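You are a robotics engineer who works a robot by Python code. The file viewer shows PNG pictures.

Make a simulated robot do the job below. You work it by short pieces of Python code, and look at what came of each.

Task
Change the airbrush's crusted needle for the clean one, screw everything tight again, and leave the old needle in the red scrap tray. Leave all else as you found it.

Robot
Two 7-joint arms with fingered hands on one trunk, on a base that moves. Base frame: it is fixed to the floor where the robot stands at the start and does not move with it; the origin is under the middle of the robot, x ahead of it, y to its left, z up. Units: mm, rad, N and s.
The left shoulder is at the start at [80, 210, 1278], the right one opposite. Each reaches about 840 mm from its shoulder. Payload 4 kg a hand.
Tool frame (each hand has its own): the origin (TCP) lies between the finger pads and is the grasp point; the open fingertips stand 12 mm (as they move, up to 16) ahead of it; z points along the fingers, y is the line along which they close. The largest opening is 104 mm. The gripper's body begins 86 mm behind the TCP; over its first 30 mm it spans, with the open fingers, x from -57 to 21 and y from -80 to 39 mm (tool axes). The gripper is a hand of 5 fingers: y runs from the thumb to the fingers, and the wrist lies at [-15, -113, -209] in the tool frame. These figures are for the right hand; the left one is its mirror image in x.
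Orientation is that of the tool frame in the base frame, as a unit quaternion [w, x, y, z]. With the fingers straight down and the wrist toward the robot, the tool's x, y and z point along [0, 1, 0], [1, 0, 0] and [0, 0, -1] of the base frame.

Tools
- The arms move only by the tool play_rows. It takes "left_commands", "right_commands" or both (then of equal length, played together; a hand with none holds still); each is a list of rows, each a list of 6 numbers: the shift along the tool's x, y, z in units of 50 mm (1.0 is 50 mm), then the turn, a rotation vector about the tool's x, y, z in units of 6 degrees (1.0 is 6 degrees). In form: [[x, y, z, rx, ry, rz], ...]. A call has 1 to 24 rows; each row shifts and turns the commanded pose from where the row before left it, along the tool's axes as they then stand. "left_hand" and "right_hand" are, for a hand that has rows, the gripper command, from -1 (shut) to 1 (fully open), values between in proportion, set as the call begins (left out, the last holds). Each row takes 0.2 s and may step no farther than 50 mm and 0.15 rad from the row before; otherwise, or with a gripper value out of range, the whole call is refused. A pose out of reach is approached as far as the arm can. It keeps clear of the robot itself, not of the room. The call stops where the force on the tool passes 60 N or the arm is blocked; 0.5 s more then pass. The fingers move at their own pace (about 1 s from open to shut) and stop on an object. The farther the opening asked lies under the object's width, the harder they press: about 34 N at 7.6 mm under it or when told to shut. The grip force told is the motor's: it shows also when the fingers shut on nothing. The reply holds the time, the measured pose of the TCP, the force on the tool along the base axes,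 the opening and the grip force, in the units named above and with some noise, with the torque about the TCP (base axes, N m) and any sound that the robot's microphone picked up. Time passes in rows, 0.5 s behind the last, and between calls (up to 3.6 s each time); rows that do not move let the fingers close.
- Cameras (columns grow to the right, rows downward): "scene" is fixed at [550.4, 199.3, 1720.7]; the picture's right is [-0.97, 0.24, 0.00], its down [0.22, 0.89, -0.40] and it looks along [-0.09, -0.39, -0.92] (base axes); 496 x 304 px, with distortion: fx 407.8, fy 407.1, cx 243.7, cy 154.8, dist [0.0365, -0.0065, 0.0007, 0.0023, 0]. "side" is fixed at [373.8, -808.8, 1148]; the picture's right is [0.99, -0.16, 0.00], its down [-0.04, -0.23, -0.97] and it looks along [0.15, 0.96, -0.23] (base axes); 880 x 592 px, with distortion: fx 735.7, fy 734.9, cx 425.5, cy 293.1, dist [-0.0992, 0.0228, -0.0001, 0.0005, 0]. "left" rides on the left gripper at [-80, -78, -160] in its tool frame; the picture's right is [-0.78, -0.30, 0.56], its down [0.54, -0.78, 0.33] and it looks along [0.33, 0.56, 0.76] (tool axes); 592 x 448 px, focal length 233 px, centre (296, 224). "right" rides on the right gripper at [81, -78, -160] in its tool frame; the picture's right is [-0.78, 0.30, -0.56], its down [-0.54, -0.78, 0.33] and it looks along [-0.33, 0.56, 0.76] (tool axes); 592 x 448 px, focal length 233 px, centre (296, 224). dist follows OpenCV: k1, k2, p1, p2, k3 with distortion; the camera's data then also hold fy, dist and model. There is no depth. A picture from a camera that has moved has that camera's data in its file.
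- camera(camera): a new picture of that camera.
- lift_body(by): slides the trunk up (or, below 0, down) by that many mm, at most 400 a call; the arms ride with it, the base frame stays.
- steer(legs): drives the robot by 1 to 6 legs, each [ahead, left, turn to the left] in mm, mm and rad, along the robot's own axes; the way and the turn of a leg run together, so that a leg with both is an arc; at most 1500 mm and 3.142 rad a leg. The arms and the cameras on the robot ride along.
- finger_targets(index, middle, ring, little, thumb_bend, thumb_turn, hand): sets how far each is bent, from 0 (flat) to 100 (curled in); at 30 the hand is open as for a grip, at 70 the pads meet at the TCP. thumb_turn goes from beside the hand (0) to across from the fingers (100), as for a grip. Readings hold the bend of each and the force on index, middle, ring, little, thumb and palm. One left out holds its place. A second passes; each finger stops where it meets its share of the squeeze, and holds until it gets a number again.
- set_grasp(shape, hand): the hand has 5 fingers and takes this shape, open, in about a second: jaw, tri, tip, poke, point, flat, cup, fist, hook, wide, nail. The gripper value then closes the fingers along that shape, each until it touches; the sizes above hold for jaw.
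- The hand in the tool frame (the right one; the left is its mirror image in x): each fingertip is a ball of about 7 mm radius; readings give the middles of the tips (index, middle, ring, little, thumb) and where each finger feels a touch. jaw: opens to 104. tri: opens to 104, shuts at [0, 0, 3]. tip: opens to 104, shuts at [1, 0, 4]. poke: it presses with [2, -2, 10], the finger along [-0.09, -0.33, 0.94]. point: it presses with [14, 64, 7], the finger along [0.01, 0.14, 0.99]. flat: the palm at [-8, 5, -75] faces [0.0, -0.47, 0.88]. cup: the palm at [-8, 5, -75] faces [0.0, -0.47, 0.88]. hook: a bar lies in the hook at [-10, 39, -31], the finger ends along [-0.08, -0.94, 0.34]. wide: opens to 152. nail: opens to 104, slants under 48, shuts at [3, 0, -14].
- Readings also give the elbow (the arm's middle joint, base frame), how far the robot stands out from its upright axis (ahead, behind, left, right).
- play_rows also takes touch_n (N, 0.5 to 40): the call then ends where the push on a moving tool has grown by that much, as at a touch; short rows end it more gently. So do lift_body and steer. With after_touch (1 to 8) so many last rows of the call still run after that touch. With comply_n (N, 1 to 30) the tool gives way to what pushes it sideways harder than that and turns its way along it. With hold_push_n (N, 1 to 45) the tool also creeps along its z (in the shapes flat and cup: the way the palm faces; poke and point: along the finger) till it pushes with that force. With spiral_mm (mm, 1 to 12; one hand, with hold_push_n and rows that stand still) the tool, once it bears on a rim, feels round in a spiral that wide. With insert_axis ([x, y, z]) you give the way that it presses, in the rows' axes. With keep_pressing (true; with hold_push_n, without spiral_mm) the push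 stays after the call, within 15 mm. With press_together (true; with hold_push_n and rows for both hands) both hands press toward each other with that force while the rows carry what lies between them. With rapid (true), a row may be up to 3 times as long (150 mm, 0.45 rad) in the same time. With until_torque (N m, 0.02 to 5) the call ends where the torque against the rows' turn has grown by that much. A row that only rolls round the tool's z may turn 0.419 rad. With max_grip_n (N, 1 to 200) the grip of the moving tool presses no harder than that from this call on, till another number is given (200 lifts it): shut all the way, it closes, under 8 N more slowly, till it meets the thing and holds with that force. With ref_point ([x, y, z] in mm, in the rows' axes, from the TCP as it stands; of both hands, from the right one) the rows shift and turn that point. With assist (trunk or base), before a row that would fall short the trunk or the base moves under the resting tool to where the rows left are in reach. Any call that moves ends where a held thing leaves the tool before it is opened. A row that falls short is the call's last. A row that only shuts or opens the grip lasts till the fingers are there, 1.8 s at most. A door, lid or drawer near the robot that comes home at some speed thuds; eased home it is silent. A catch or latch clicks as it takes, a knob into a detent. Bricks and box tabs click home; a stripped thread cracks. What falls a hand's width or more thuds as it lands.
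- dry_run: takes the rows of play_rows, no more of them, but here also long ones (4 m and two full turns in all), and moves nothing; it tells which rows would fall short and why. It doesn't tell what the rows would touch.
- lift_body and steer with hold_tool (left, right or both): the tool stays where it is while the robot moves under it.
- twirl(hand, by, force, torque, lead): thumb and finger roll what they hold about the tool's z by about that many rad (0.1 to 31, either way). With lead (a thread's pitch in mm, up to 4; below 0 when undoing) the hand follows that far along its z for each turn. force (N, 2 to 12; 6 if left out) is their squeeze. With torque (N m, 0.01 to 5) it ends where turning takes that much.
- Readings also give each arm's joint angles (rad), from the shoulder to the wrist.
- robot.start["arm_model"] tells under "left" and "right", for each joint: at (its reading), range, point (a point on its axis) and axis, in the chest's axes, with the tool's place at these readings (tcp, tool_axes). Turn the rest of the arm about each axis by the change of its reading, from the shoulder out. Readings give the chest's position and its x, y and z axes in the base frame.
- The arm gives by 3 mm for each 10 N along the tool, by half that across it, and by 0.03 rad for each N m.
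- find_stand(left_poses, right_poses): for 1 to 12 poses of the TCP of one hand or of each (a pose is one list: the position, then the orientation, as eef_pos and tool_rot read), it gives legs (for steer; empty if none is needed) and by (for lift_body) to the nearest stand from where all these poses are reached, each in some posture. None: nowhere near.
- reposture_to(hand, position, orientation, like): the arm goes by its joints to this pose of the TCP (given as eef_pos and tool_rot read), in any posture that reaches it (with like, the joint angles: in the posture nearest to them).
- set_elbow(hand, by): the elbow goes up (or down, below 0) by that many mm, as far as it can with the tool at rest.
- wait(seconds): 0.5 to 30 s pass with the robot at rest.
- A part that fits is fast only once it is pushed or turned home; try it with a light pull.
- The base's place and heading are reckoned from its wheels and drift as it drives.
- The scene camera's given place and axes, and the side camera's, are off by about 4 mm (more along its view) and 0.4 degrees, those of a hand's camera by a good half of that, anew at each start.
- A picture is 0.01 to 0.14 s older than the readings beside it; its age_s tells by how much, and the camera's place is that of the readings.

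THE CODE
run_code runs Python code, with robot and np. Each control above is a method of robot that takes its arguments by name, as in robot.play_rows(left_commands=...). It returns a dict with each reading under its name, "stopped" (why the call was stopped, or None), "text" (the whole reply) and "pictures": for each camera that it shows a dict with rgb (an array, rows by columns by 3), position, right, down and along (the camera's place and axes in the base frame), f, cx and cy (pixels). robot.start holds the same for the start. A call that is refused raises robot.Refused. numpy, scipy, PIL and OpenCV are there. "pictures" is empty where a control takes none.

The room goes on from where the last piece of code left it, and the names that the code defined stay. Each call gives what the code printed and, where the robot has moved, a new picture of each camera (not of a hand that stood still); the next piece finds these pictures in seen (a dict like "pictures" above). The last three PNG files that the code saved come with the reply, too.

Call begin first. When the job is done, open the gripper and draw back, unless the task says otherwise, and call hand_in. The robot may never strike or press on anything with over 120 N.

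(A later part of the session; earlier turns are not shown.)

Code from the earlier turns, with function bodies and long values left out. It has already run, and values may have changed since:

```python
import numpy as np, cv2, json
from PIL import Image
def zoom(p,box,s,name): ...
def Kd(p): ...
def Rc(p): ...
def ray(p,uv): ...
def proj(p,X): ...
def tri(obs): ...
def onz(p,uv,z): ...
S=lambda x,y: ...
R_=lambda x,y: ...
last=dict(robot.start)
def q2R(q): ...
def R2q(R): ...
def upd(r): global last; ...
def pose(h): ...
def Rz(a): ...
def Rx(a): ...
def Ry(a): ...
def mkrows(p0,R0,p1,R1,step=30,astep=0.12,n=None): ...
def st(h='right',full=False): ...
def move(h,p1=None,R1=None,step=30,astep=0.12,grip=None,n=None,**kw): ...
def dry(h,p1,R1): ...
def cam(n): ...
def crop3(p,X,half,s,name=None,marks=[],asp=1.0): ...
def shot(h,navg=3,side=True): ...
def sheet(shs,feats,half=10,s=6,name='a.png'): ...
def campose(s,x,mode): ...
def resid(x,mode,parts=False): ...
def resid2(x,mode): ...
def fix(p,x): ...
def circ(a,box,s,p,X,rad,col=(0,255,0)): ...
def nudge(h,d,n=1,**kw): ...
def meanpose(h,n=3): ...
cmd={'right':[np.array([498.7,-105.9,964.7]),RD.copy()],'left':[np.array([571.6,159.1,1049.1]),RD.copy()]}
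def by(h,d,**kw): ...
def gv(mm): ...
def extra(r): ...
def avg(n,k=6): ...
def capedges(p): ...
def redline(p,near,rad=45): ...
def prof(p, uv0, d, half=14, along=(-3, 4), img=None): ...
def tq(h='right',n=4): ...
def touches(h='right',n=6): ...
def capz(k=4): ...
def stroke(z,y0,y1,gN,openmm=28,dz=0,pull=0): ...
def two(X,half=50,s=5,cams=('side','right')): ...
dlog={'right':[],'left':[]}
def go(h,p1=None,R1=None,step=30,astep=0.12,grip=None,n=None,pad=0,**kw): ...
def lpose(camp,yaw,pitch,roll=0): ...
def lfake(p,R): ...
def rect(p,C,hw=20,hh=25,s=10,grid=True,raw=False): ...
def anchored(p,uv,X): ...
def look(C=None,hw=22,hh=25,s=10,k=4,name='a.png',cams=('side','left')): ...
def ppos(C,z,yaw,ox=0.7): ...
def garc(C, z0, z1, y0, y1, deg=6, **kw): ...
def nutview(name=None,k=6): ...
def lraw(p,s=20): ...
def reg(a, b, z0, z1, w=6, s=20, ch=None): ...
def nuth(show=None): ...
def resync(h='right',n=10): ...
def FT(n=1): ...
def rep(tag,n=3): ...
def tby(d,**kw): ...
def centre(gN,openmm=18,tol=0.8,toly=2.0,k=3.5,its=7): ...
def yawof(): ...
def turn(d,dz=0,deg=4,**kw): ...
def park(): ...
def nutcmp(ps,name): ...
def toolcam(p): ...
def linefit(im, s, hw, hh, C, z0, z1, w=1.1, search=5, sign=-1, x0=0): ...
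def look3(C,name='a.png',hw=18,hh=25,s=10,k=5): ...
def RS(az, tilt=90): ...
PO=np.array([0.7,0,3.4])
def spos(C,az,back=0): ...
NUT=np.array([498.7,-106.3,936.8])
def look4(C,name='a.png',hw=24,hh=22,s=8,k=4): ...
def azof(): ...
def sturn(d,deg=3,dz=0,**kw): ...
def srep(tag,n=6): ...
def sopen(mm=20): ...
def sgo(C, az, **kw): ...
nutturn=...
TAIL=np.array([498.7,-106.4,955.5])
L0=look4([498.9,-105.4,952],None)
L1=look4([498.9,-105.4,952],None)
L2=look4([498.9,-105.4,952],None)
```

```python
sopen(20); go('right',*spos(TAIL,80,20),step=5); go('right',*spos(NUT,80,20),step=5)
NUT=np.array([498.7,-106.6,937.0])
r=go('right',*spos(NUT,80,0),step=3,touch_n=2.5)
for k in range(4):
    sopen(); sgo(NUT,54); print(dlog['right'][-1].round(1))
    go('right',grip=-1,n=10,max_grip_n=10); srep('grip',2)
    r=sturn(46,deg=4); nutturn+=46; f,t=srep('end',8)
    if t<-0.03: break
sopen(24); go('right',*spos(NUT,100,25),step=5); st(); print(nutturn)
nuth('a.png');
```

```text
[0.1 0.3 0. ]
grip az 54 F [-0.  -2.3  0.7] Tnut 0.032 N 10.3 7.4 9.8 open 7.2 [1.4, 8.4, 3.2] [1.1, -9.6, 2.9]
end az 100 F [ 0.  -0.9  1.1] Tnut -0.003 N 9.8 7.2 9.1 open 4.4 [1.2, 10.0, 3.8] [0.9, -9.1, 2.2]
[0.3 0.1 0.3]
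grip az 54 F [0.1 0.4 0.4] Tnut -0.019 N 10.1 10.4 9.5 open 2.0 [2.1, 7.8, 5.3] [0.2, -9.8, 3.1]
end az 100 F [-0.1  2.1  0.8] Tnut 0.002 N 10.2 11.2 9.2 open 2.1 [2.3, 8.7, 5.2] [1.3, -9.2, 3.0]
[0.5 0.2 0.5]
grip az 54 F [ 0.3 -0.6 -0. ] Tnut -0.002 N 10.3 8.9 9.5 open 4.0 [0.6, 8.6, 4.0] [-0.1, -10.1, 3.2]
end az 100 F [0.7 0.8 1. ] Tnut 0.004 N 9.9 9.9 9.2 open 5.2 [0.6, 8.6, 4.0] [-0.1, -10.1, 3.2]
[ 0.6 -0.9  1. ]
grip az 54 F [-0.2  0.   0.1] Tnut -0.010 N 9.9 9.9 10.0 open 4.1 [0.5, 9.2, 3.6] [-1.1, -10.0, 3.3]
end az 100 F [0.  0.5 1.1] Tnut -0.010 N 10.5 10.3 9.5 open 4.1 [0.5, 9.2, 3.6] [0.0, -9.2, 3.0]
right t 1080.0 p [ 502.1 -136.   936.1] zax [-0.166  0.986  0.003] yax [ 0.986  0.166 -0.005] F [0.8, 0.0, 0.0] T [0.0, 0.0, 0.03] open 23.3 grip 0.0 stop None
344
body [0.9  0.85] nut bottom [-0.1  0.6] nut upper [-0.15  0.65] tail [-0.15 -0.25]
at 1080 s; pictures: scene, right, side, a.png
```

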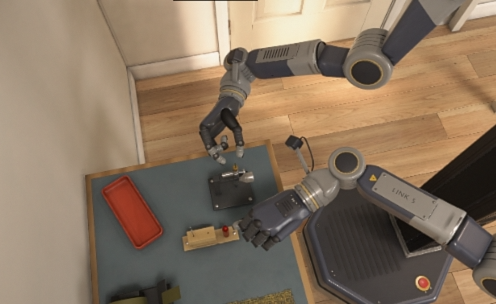

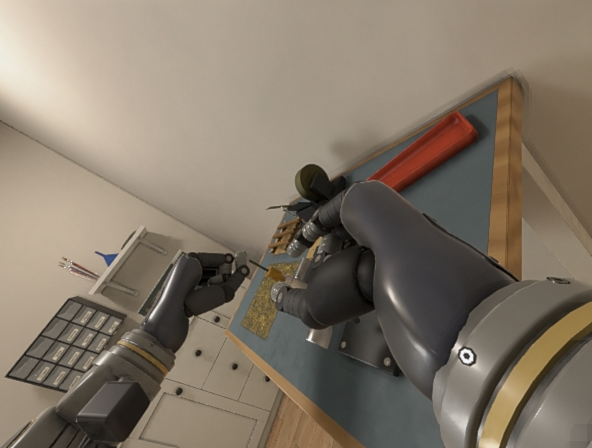

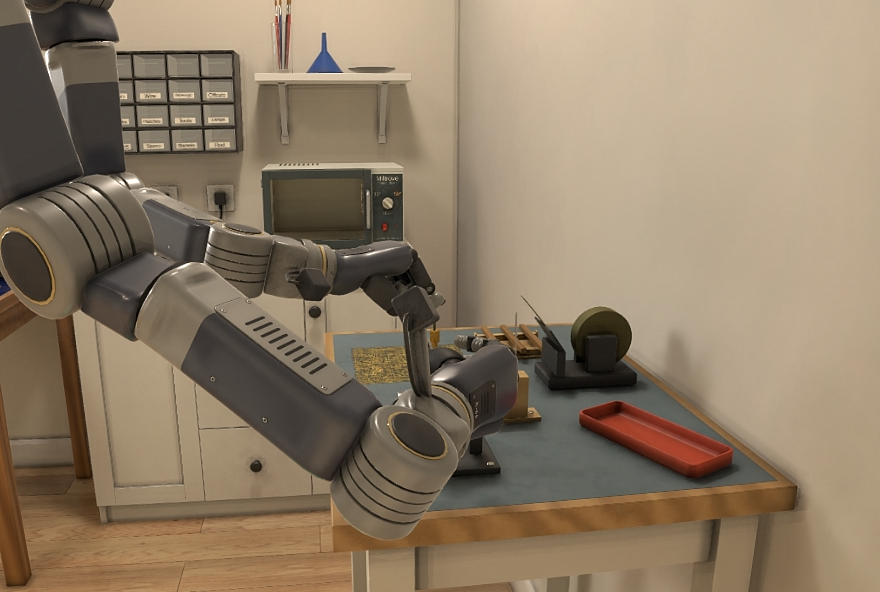

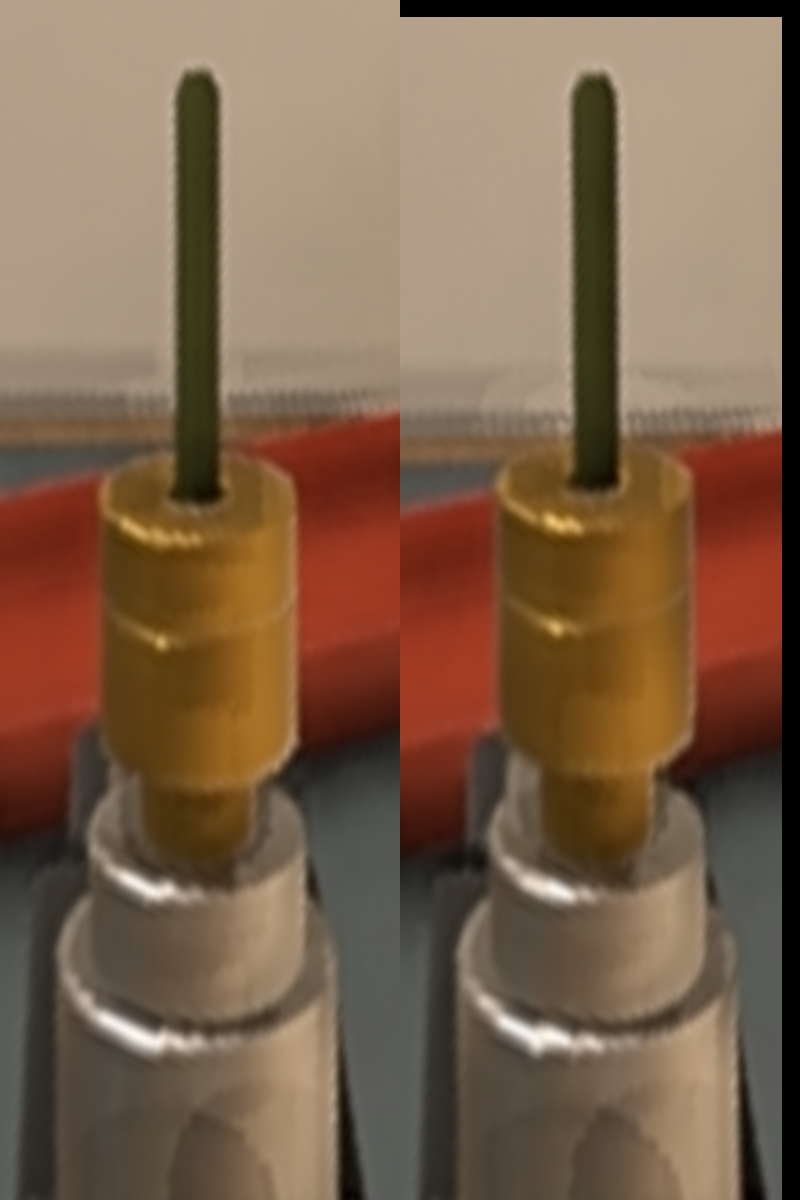

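```python
TAIL=np.array([498.6,-107.2,954.5])
go('right',*spos(TAIL,100,25),step=6); sturn(-20,deg=5); go('right',*spos(TAIL,80,20),step=5,grip=gv(16))
r=go('right',*spos(TAIL,80,0),step=3,touch_n=2); st(full=True); print(last['right_elbow'])
r=go('right',grip=-1,n=10,max_grip_n=6); f,t=srep('grip',2); print(touches(n=3))
L1=look4([498.9,-105.4,952],None)
if abs(f[2])<1.3:
    r=go('right',grip=-1,n=3,max_grip_n=11); f,t=srep('grip',2)
    for i in range(4):
        r=by('right',[0,0,1.5],n=1); f,t=srep('pull',1); extra(r)
        if r['stopped'] or f[0]<-7: break
L2=look4([498.9,-105.4,952],None)
Image.fromarray(np.vstack([L1['im'],L2['im']])).save('a.png')
```

```text
right t 1085.0 p [ 499.  -111.   953.9] zax [ 0.173  0.985 -0.   ] yax [ 0.985 -0.173 -0.002] F [0.4, 0.7, 0.1] T [0.02, 0.03, -0.03] open 18.7 grip 0.0 stop None
  tips [[0.9, 15.1, 4.2], [-8.9, -3.8, -47.2], [-24.7, -7.0, -56.5], [-36.0, -7.7, -62.1], [0.0, -15.9, 2.8]] ff [0.0, 0.1, 0.0, 0.0, 0.0, 0.1] bend [64.0, 93.0, 95.0, 96.0, 63.0, 100.0] j [-0.197, 0.066, 0.56, 1.122, 1.726, -1.138, -0.436]
[81.1, -197.8, 1036.9]
grip az 80 F [-0.1 -0.1 -3. ] Tnut 0.010 N 5.2 1.8 3.0 open 3.0 [1.2, 4.1, 2.6] [0.1, -4.6, 2.0]
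([[1.8, 0.8, 6.7], [-0.2, -0.2, 6.6]], 'Ttool', array([ 0.01 ,  0.014, -0.001]), 'Ftool', array([ 0.3, -0.6, -3.3]), 'open', 2.4, 5.1)
at 1091 s; pictures: scene, right, side, a.png
```

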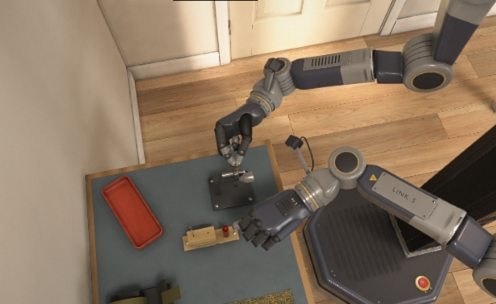

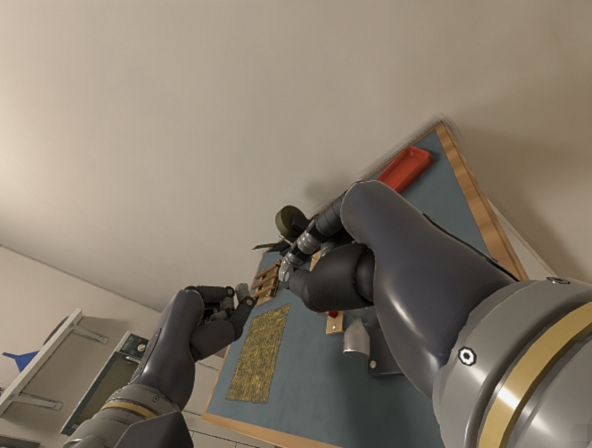

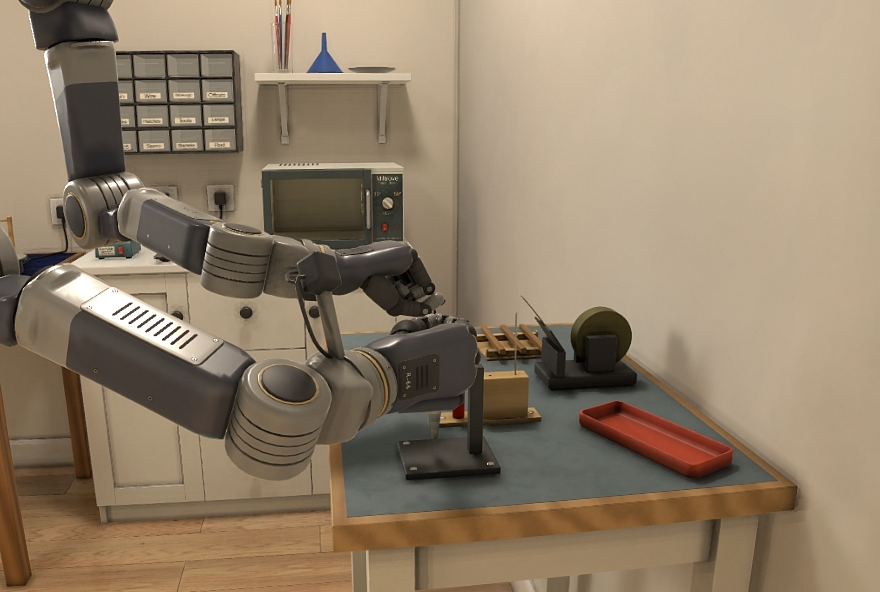

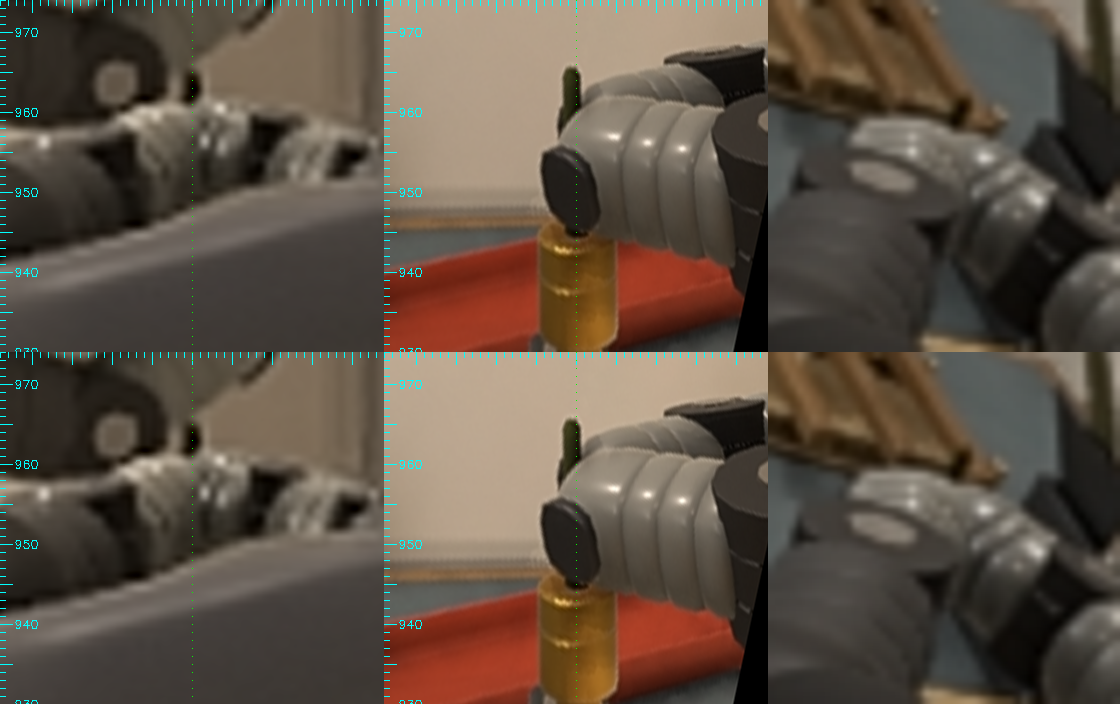

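```python
def scentre(gN,C,openmm=15,lo=-0.1,hi=1.0,its=6,pics=None):
    for it in range(its):
        if pics is not None: pics.append(look4(C,None)['im'])
        r=go('right',grip=-1,n=10,max_grip_n=gN); f,t=srep('  grip %s'%cmd['right'][0].round(1),2); tc=last.get('right_touch'); print('     ',tc)
        N=min(last['right_finger forces'][0],last['right_finger forces'][4])
        if lo<=f[2]<=hi and abs(f[1])<1.5 and N>0.5*gN: return True
        if it==its-1: return False
        go('right',grip=gv(openmm),n=4)
        tby([0,np.clip(f[1]*0.3,-.7,.7),np.clip(-(f[2]-(lo+hi)/2)*0.5,-1,1)])
sopen(15); tby([0,0,1.3])
pics=[]; ok=scentre(5,[498.9,-105.4,952],pics=pics); print(ok)
pics.append(look4([498.9,-105.4,952],None)['im'])
Image.fromarray(np.vstack(pics[-3:])).save('a.png')
```

```text
grip [ 498.2 -109.3  953.8] az 80 F [ 0.3  1.3 -1.4] Tnut -0.005 N 5.0 6.9 5.7 open 0.0 [0.9, 5.0, 4.0] [-0.1, -6.6, 3.6]
      [[0.8, 1.1, 5.7], None, None, None, [0.1, -2.1, 5.0]]
  grip [ 498.8 -108.4  953.8] az 80 F [ 0.  -0.   0.9] Tnut -0.025 N 4.9 4.1 3.9 open 0.0 [1.2, 4.8, 3.7] [-0.1, -8.6, 2.6]
      [[1.0, 1.7, 1.7], None, None, None, [0.2, -2.4, 2.6]]
True
at 1103 s; pictures: scene, right, side, a.png
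```

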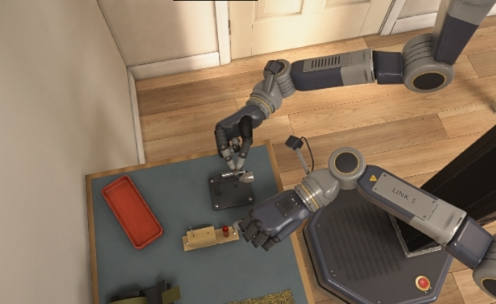

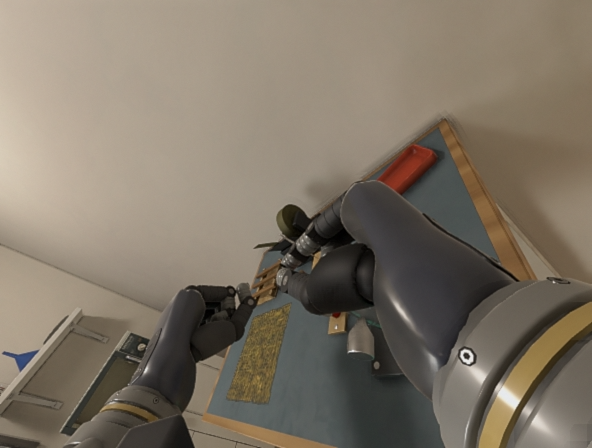

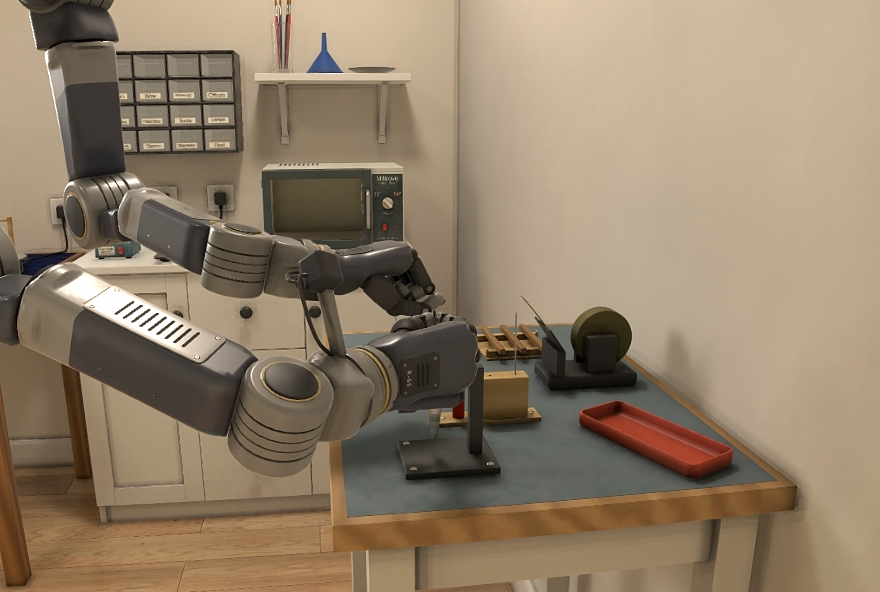

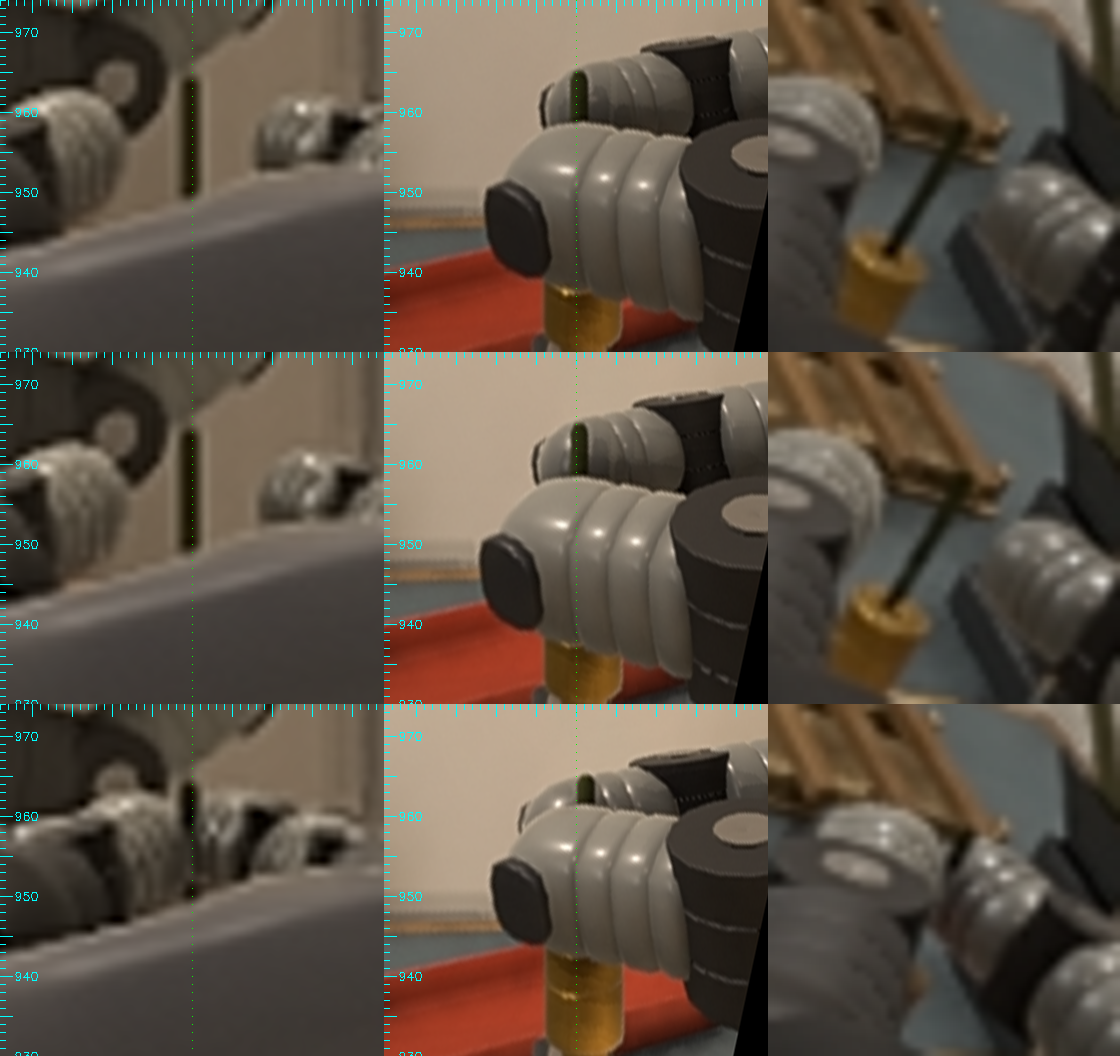

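```python
r=go('right',grip=-1,n=4,max_grip_n=11); f,t=srep('grip',2); print(last.get('right_touch'))
for i in range(4):
    r=by('right',[0,0,1.5],n=1); f,t=srep('pull',1); extra(r)
    if r['stopped'] or f[0]<-7: break
L2=look4([498.9,-105.4,952])
```

```text
grip az 80 F [ 0.  -0.6  3.1] Tnut 0.008 N 10.8 8.8 8.9 open 0.4 [4.4, 4.0, 4.1] [0.9, -5.3, 2.6]
[[3.1, 0.4, 0.9], None, None, None, [1.1, -0.2, 0.9]]
pull az 80 F [-1.7  0.9  5.3] Tnut -0.007 N 11.2 9.1 7.7 open 1.0 [5.3, 3.9, 3.1] [1.8, -6.9, 1.5]
right_touch: [[2.6, 0.3, 0.6], -, -, -, [2.0, -1.1, 0.1]]
pull az 80 F [-2.9  2.2  6.8] Tnut 0.038 N 10.4 10.3 7.9 open 0.2 [4.0, 3.1, 3.4] [3.2, -5.4, 2.0]
right_touch: [[5.2, 1.0, 0.3], -, -, -, [1.9, -1.1, 0.2]]
pull az 80 F [-2.8  1.6  6.9] Tnut -0.004 N 10.8 9.2 7.7 open 0.5 [3.7, 3.5, 3.8] [2.8, -5.5, 2.3]
right_touch: [[4.2, 0.8, -0.6], -, -, -, [2.3, -0.7, -1.3]]
pull az 80 F [-3.6  1.4  6.8] Tnut -0.005 N 11.0 8.8 8.0 open 0.5 [3.5, 2.4, 4.4] [2.8, -5.5, 2.3]
right_touch: [[4.9, 0.8, -1.5], -, -, -, [2.4, -1.1, -0.6]]
at 1109 s; pictures: scene, right, side, a.png
```

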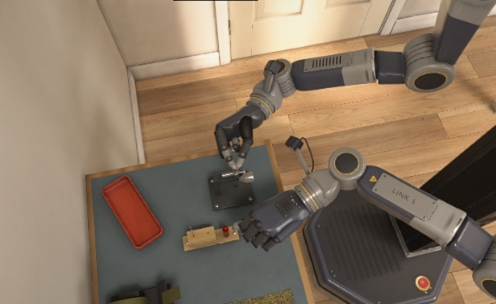

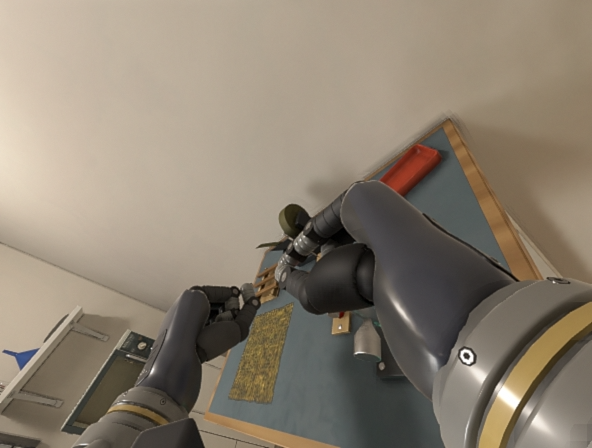

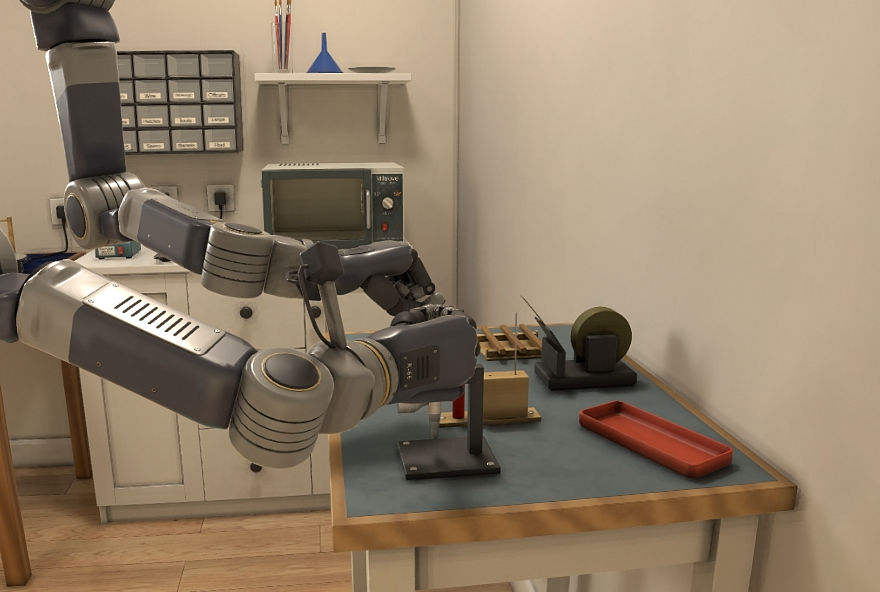

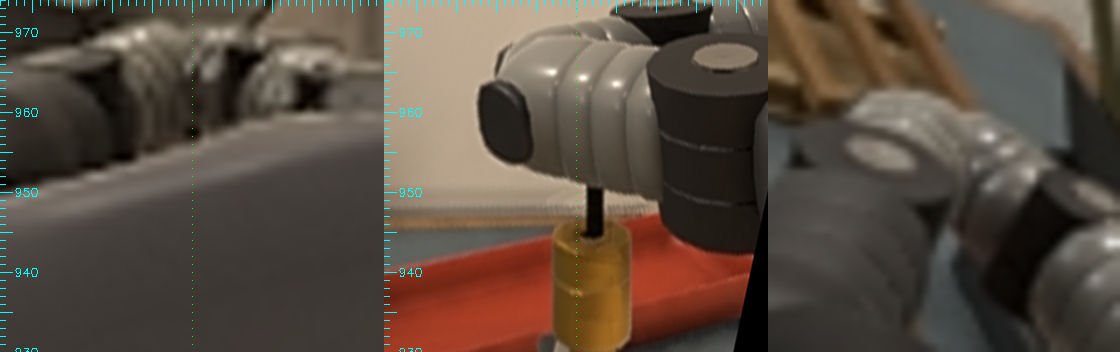

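```python
sopen(18); st(); go('right',*spos(TAIL+[0,0,3],80,25),step=5); 
nuth('a.png');
```

```text
right t 1111.5 p [ 498.9 -102.7  956.6] zax [ 0.17   0.985 -0.003] yax [ 0.985 -0.17  -0.001] F [-0.3, 0.1, -0.2] T [-0.01, 0.0, 0.01] open 19.1 grip 0.0 stop None
body [1.05 0.85] nut bottom [-0.1  0.6] nut upper [-0.15  0.65] tail [-0.15 -0.25]
at 1113 s; pictures: scene, right, side, a.png
```

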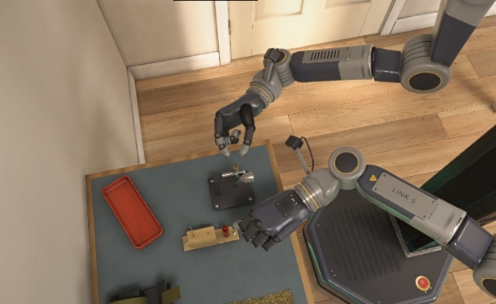

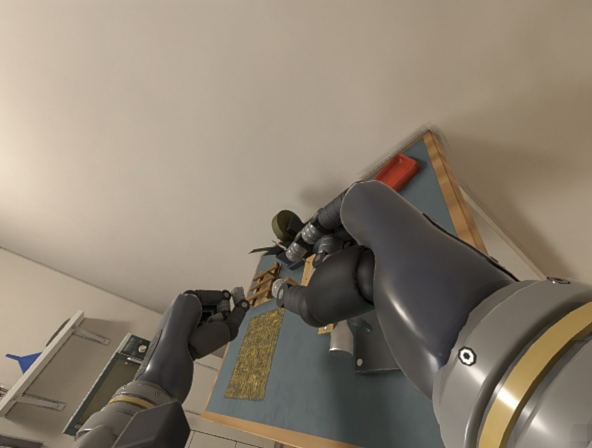

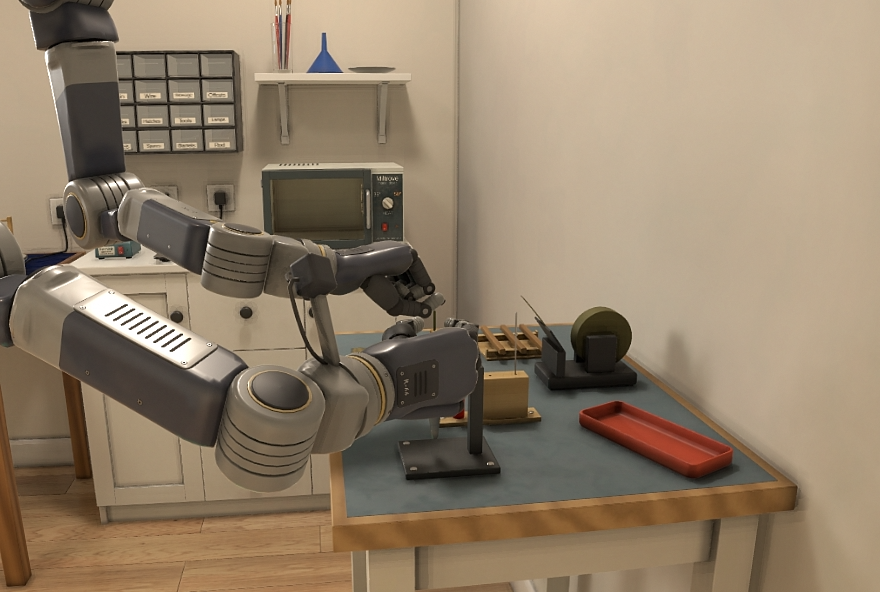

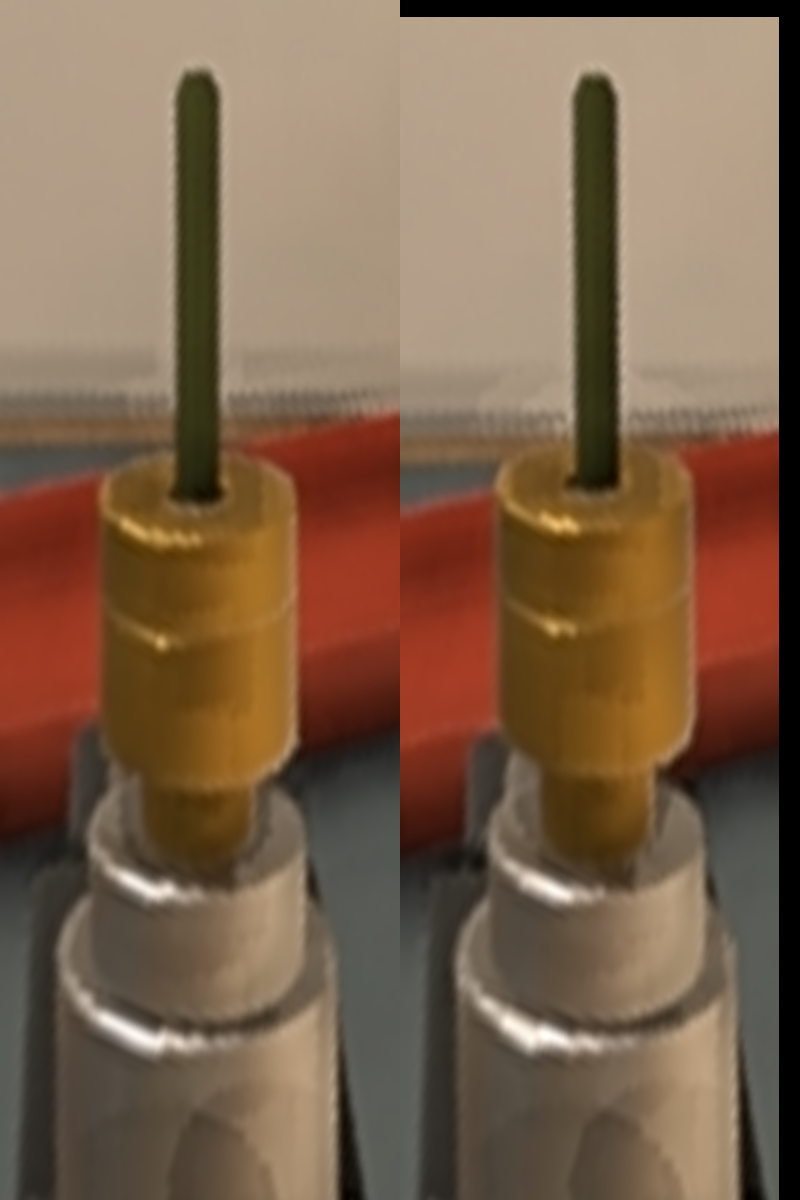

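```python
TAIL=np.array([499.2,-105.6,954.0])
go('right',*spos(TAIL,80,20),step=5,grip=gv(15)); r=go('right',*spos(TAIL,80,0),step=3,touch_n=2); st()
ok=scentre(5,[498.9,-105.4,952],lo=-0.4,hi=0.6,its=8); print(ok)
for i in range(3):
    r=by('right',[0,0,1.5],n=1); f,t=srep('pull',1); print(last.get('right_touch'))
    if r['stopped'] or f[0]<-7: break
L2=look4([498.9,-105.4,952])
```

```text
right t 1115.8 p [ 497.9 -108.5  954.6] zax [0.181 0.983 0.006] yax [ 0.983 -0.181 -0.005] F [0.6, 0.2, 0.9] T [0.03, 0.01, -0.03] open 16.0 grip 0.0 stop None
  grip [ 498.6 -108.9  953.3] az 80 F [-0.1 -1.4 -0.2] Tnut -0.010 N 4.8 4.0 5.2 open 0.0 [0.7, 6.6, 3.5] [0.1, -5.5, 3.1]
      [[1.1, 1.3, 3.2], None, None, None, [0.5, -1.4, 3.7]]
True
pull az 80 F [-0.5 -0.8 -0.4] Tnut 0.007 N 5.1 4.2 5.2 open 0.0 [0.7, 6.6, 3.5] [0.1, -5.5, 3.1]
[[1.3, 2.4, 2.4], None, None, None, [0.1, -1.2, 2.8]]
pull az 80 F [-2.1 -0.8 -0.1] Tnut -0.013 N 5.2 4.4 5.1 open 0.0 [0.7, 6.6, 3.5] [0.1, -5.5, 3.1]
[[1.2, 2.2, 3.2], None, None, None, [0.0, 0.2, 3.7]]
pull az 80 F [-2.5 -0.9  0.5] Tnut -0.033 N 5.4 3.9 5.0 open 0.0 [0.7, 6.6, 3.5] [-0.6, -5.8, 3.1]
[[0.9, 2.4, 2.3], None, None, None, [-1.1, 0.1, 1.7]]
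at 1123 s; pictures: scene, right, side, a.png
```

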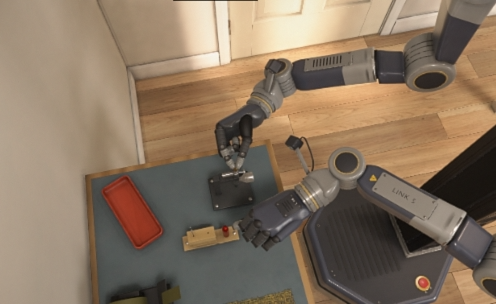

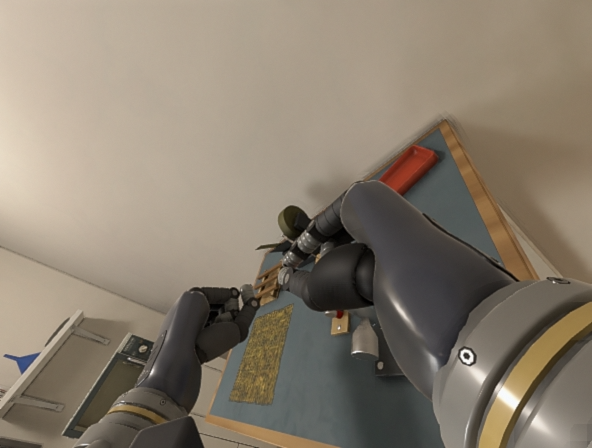

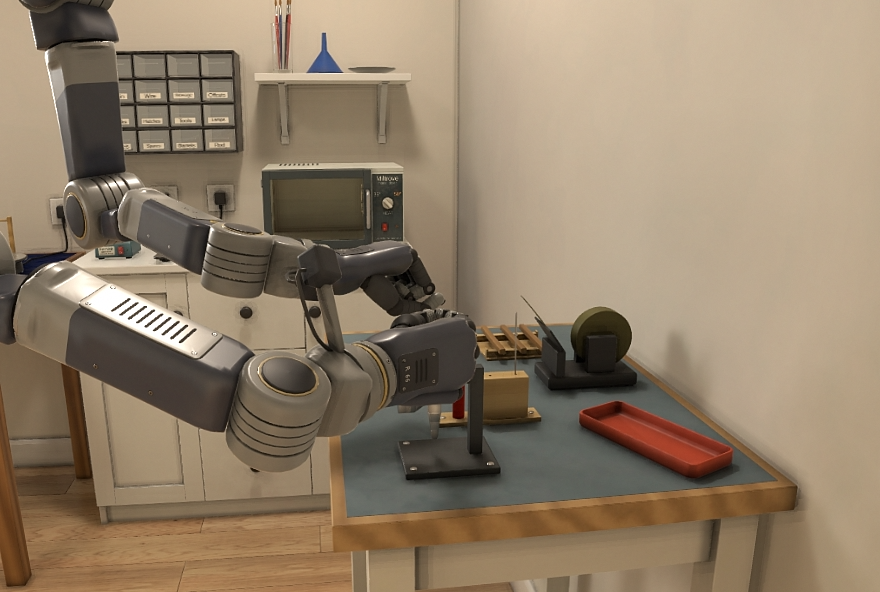

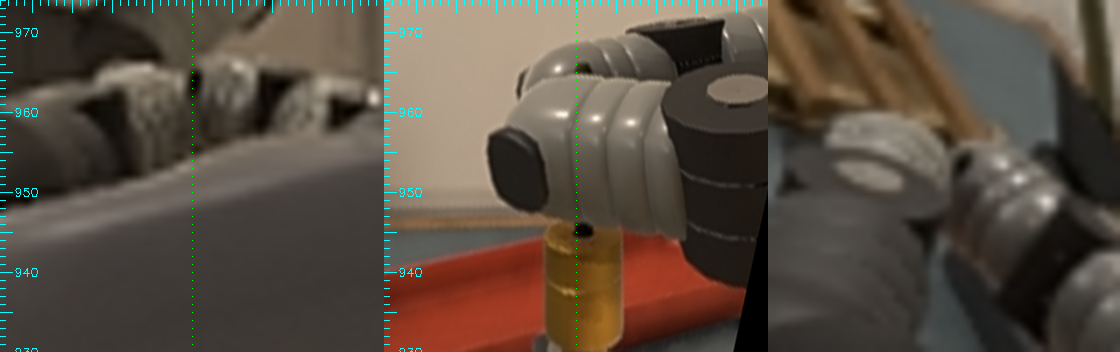

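```python
r=by('right',[0,0,0.01],n=2,grip=-1,max_grip_n=14); print(last['right_contact_force'],last['right_grasp_force'],last['right_finger forces'],last.get('right_touch'))
for i in range(3):
    r=by('right',[0,0,1.5],n=1); print((np.array(last['right_contact_force'])@cmd['right'][1]).round(1),last['right_grasp_force'],last['right_finger forces'],last.get('right_touch')); extra(r)
f,t=srep('end',1)
L2=look4([498.9,-105.4,952])
```

```text
[-0.9, 7.6, 3.4] 13.7 [11.5, 0.0, 0.0, 0.1, 11.1, 0.1] [[4.3, 1.7, -3.0], None, None, None, [-0.2, -0.3, -2.7]]
[0.1 0.2 9.2] 14.0 [11.7, 0.1, 0.0, 0.0, 11.1, 0.0] [[2.0, 2.3, -3.6], None, None, None, [2.6, 0.1, -3.7]]
right_touch: [[2.0, 2.3, -3.6], -, -, -, [2.6, 0.1, -3.7]]
[-1.9 -1.4  9.4] 13.8 [11.7, 0.0, 0.1, 0.1, 11.1, 0.0] [[2.3, 2.7, -4.1], None, None, None, [0.9, -0.2, -3.9]]
right_touch: [[2.3, 2.7, -4.1], -, -, -, [0.9, -0.2, -3.9]]
[-4.  -0.5  9.6] 14.0 [10.8, 0.0, 0.0, 0.1, 11.0, 0.1] [[2.9, 1.9, -3.2], None, None, None, [1.1, -0.6, -5.2]]
right_touch: [[2.9, 1.9, -3.2], -, -, -, [1.1, -0.6, -5.2]]
end az 80 F [-3.3 -1.3  9.2] Tnut -0.044 N 13.6 11.0 11.1 open 0.0 [2.0, 3.3, 2.9] [1.2, -2.3, 2.0]
at 1125 s; pictures: scene, right, side, a.png
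```

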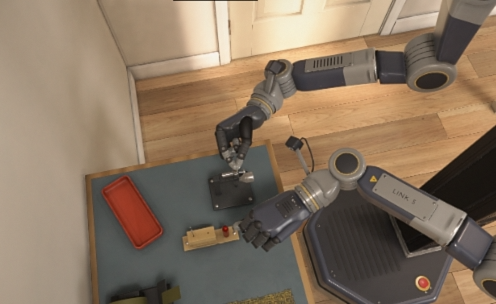

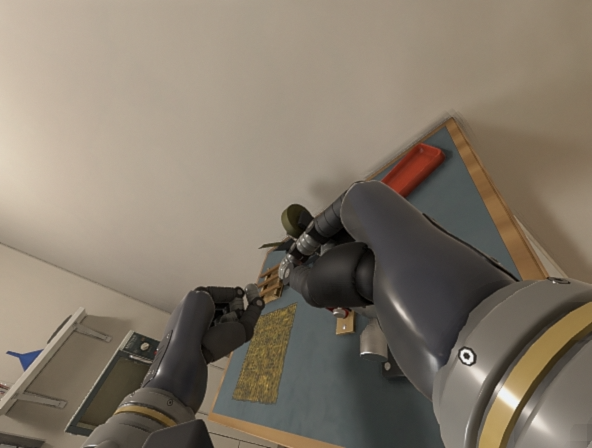

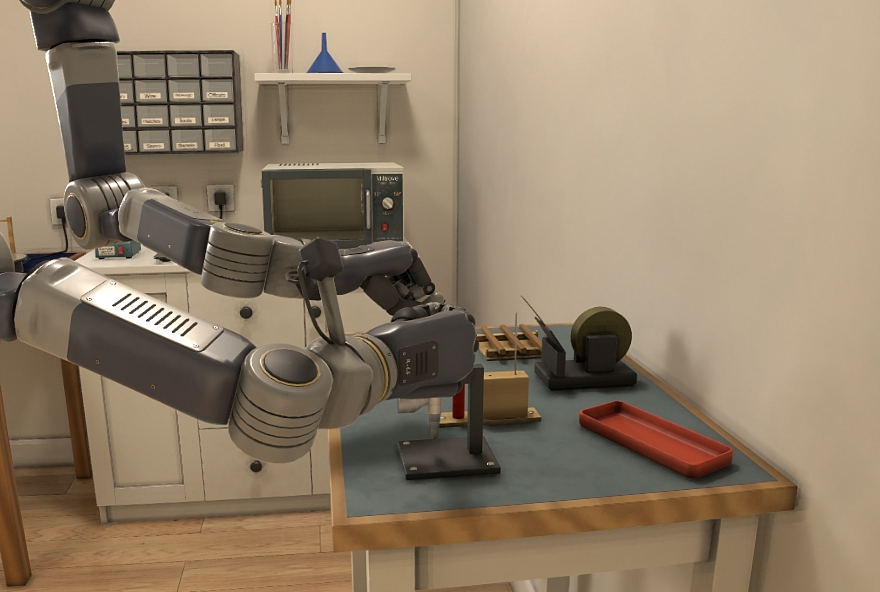

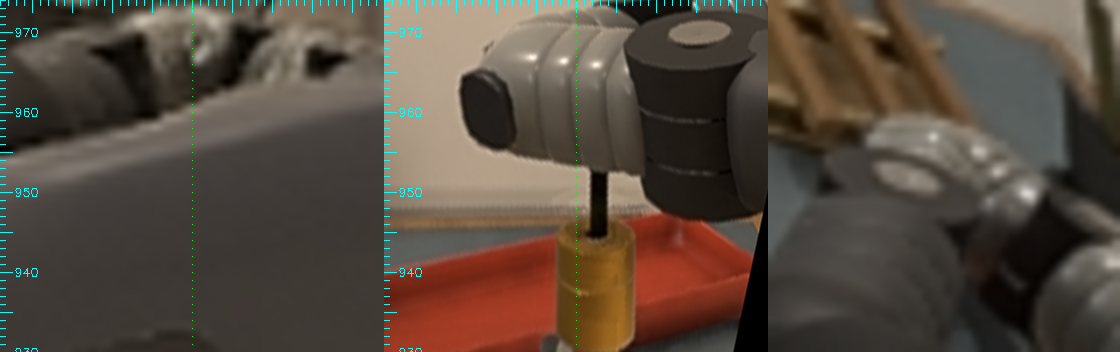

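```python
sopen(16)
def attempt(C,gN,az=80,pull=4,lim=1.3):
    go('right',*spos(C,az,5),step=3,grip=gv(15),pad=2); go('right',*spos(C,az,0),step=2.5)
    r=go('right',grip=-1,n=6,max_grip_n=gN); r=upd(robot.wait(seconds=0.5))
    f=np.array(r['right_mean force'])@cmd['right'][1]
    print('C',np.round(C,2),'F',f.round(1),last['right_grasp_force'],last['right_finger forces'][0],last['right_finger forces'][4],r.get('right_touch'))
    if abs(f[2])<lim and last['right_finger forces'][0]>0.6*gN:
        r=by('right',[0,0,pull],n=1); g=np.array(r['right_contact_force'])@cmd['right'][1]; print('   pulled',g.round(1),r.get('right_touch'),last['right_grasp_force']); 
        if any(w in r['text'] for w in ('sound','click','crack','thud')): extra(r)
        return f,True
    go('right',grip=gv(15),n=4)
    return f,False
C=np.array([499.0,-105.9,953.5])
for it in range(6):
    f,ok=attempt(C,10)
    if ok: break
    C=C+RS(80)@np.array([0,np.clip(f[1]*0.15,-.5,.5),np.clip(-f[2]*0.15,-.5,.5)])
f,t=srep('end',1)
L2=look4([498.9,-105.4,952])
```

```text
C [ 499.  -105.9  953.5] F [-0.4  1.4  3.9] 10.3 10.1 8.5 [[4.0, 1.5, 0.1], None, None, None, [1.4, -1.3, 0.2]]
C [ 499.12 -106.43  953.5 ] F [-0.1 -0.1 -0.3] 10.1 9.0 8.9 [[3.0, 0.7, 4.5], None, None, None, [1.5, -2.4, 2.9]]
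   pulled [-2.9  0.2  0.2] [[2.5, -0.3, 3.0], None, None, None, [-0.3, -2.1, 3.1]] 10.3
end az 80 F [-4.1 -0.5  0.6] Tnut 0.008 N 10.1 8.8 9.1 open 0.0 [3.5, 4.9, 4.2] [0.3, -7.9, 2.1]
at 1140 s; pictures: scene, right, side, a.png
```

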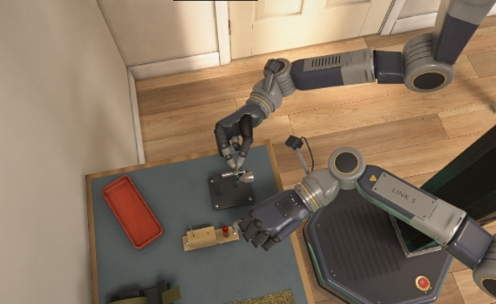

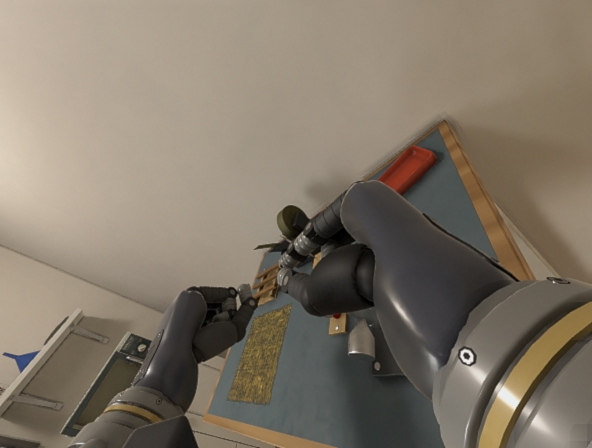

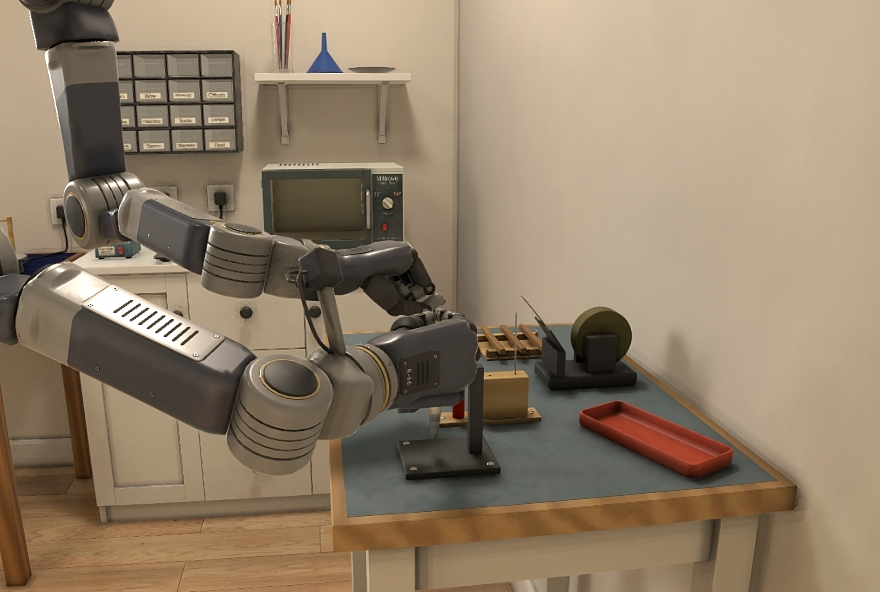

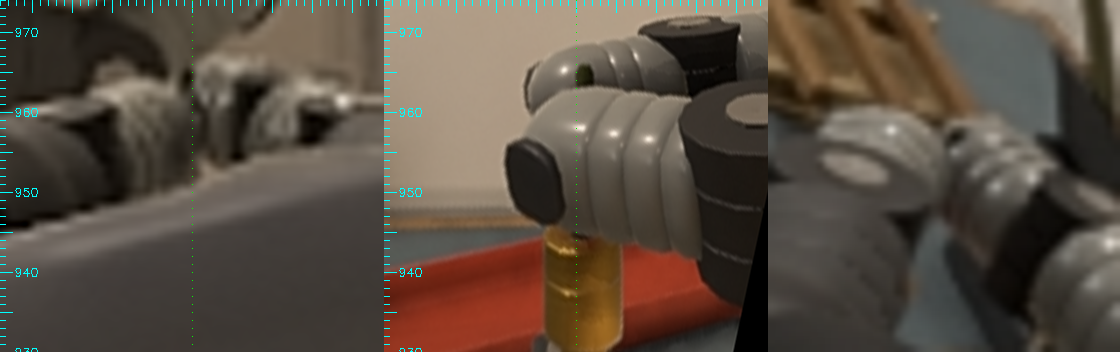

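```python
sopen(15)
for it in range(7):
    f,ok=attempt(C,16,pull=6,lim=2.0)
    if ok: break
    C=C+RS(80)@np.array([0,np.clip(f[1]*0.1,-.4,.4),np.clip(-f[2]*0.07,-.35,.35)])
f,t=srep('end',1)
L2=look4([498.9,-105.4,955])
```

```text
C [ 499.12 -106.43  953.5 ] F [-0.1 -0.2  6.7] 16.0 13.4 13.1 [[2.4, 0.8, -0.4], None, None, None, [-0.5, -1.1, -1.4]]
C [ 499.04 -106.77  953.5 ] F [0.2 0.5 0.8] 16.3 15.3 14.8 [[1.8, 0.5, 3.0], None, None, None, [-0.1, -1.3, 3.1]]
   pulled [-6.6 -0.7 -0. ] [[2.0, 1.1, 3.8], None, None, None, [-2.2, -2.1, 2.6]] 16.0
end az 80 F [-6.6 -0.3  1.1] Tnut -0.021 N 16.2 14.5 14.8 open 0.1 [2.2, 4.4, 3.8] [-1.7, -6.4, 2.4]
at 1155 s; pictures: scene, side, a.png
```

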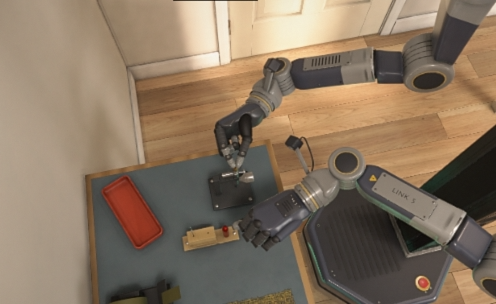

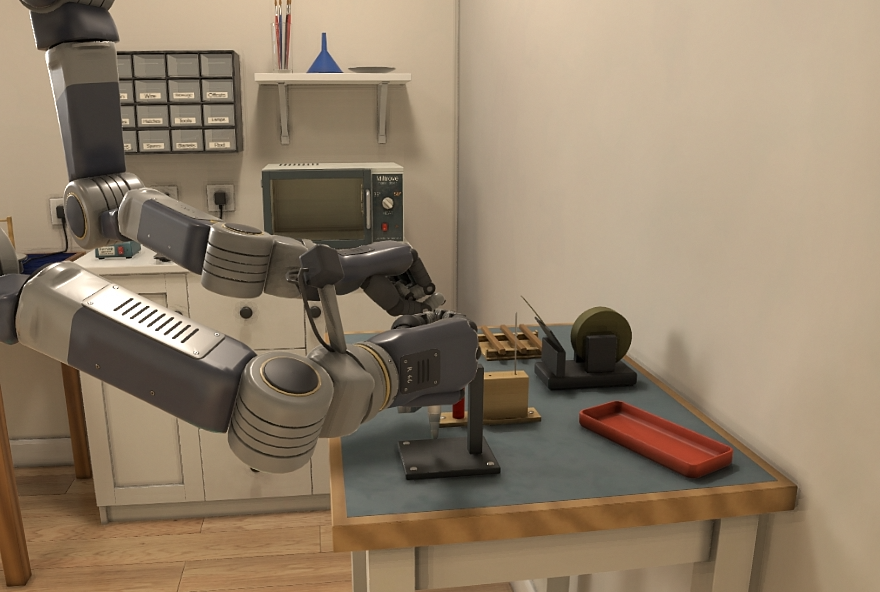

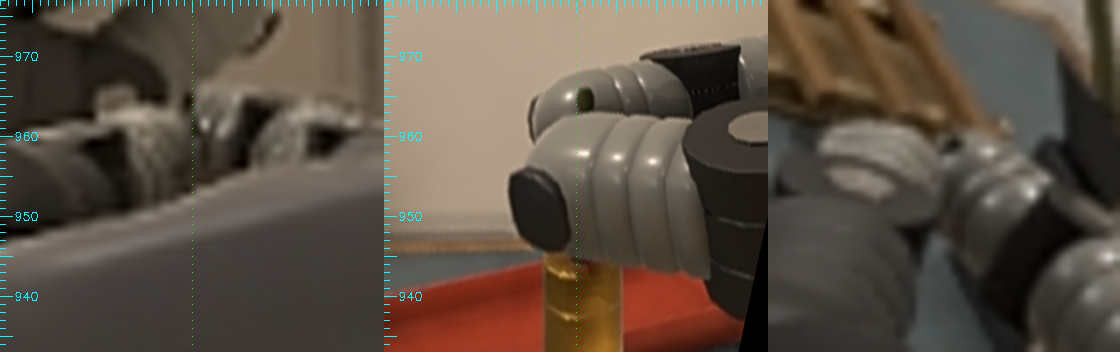

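```python
for d in (15,-15,-15):
    r=sturn(d,deg=5); f,t=srep('twist',1); extra(r)
    if abs(f[2])>5 or f[0]>-1.5: break
L2=look4([498.9,-105.4,955])
```

```text
twist az 95 F [ 0.2  1.1 -3.4] Tnut -0.036 N 15.9 0.0 0.1 open 0.1 [2.1, 0.4, 3.3] [-2.6, -2.4, 0.9]
at 1160 s; pictures: scene, right, side, a.png
```

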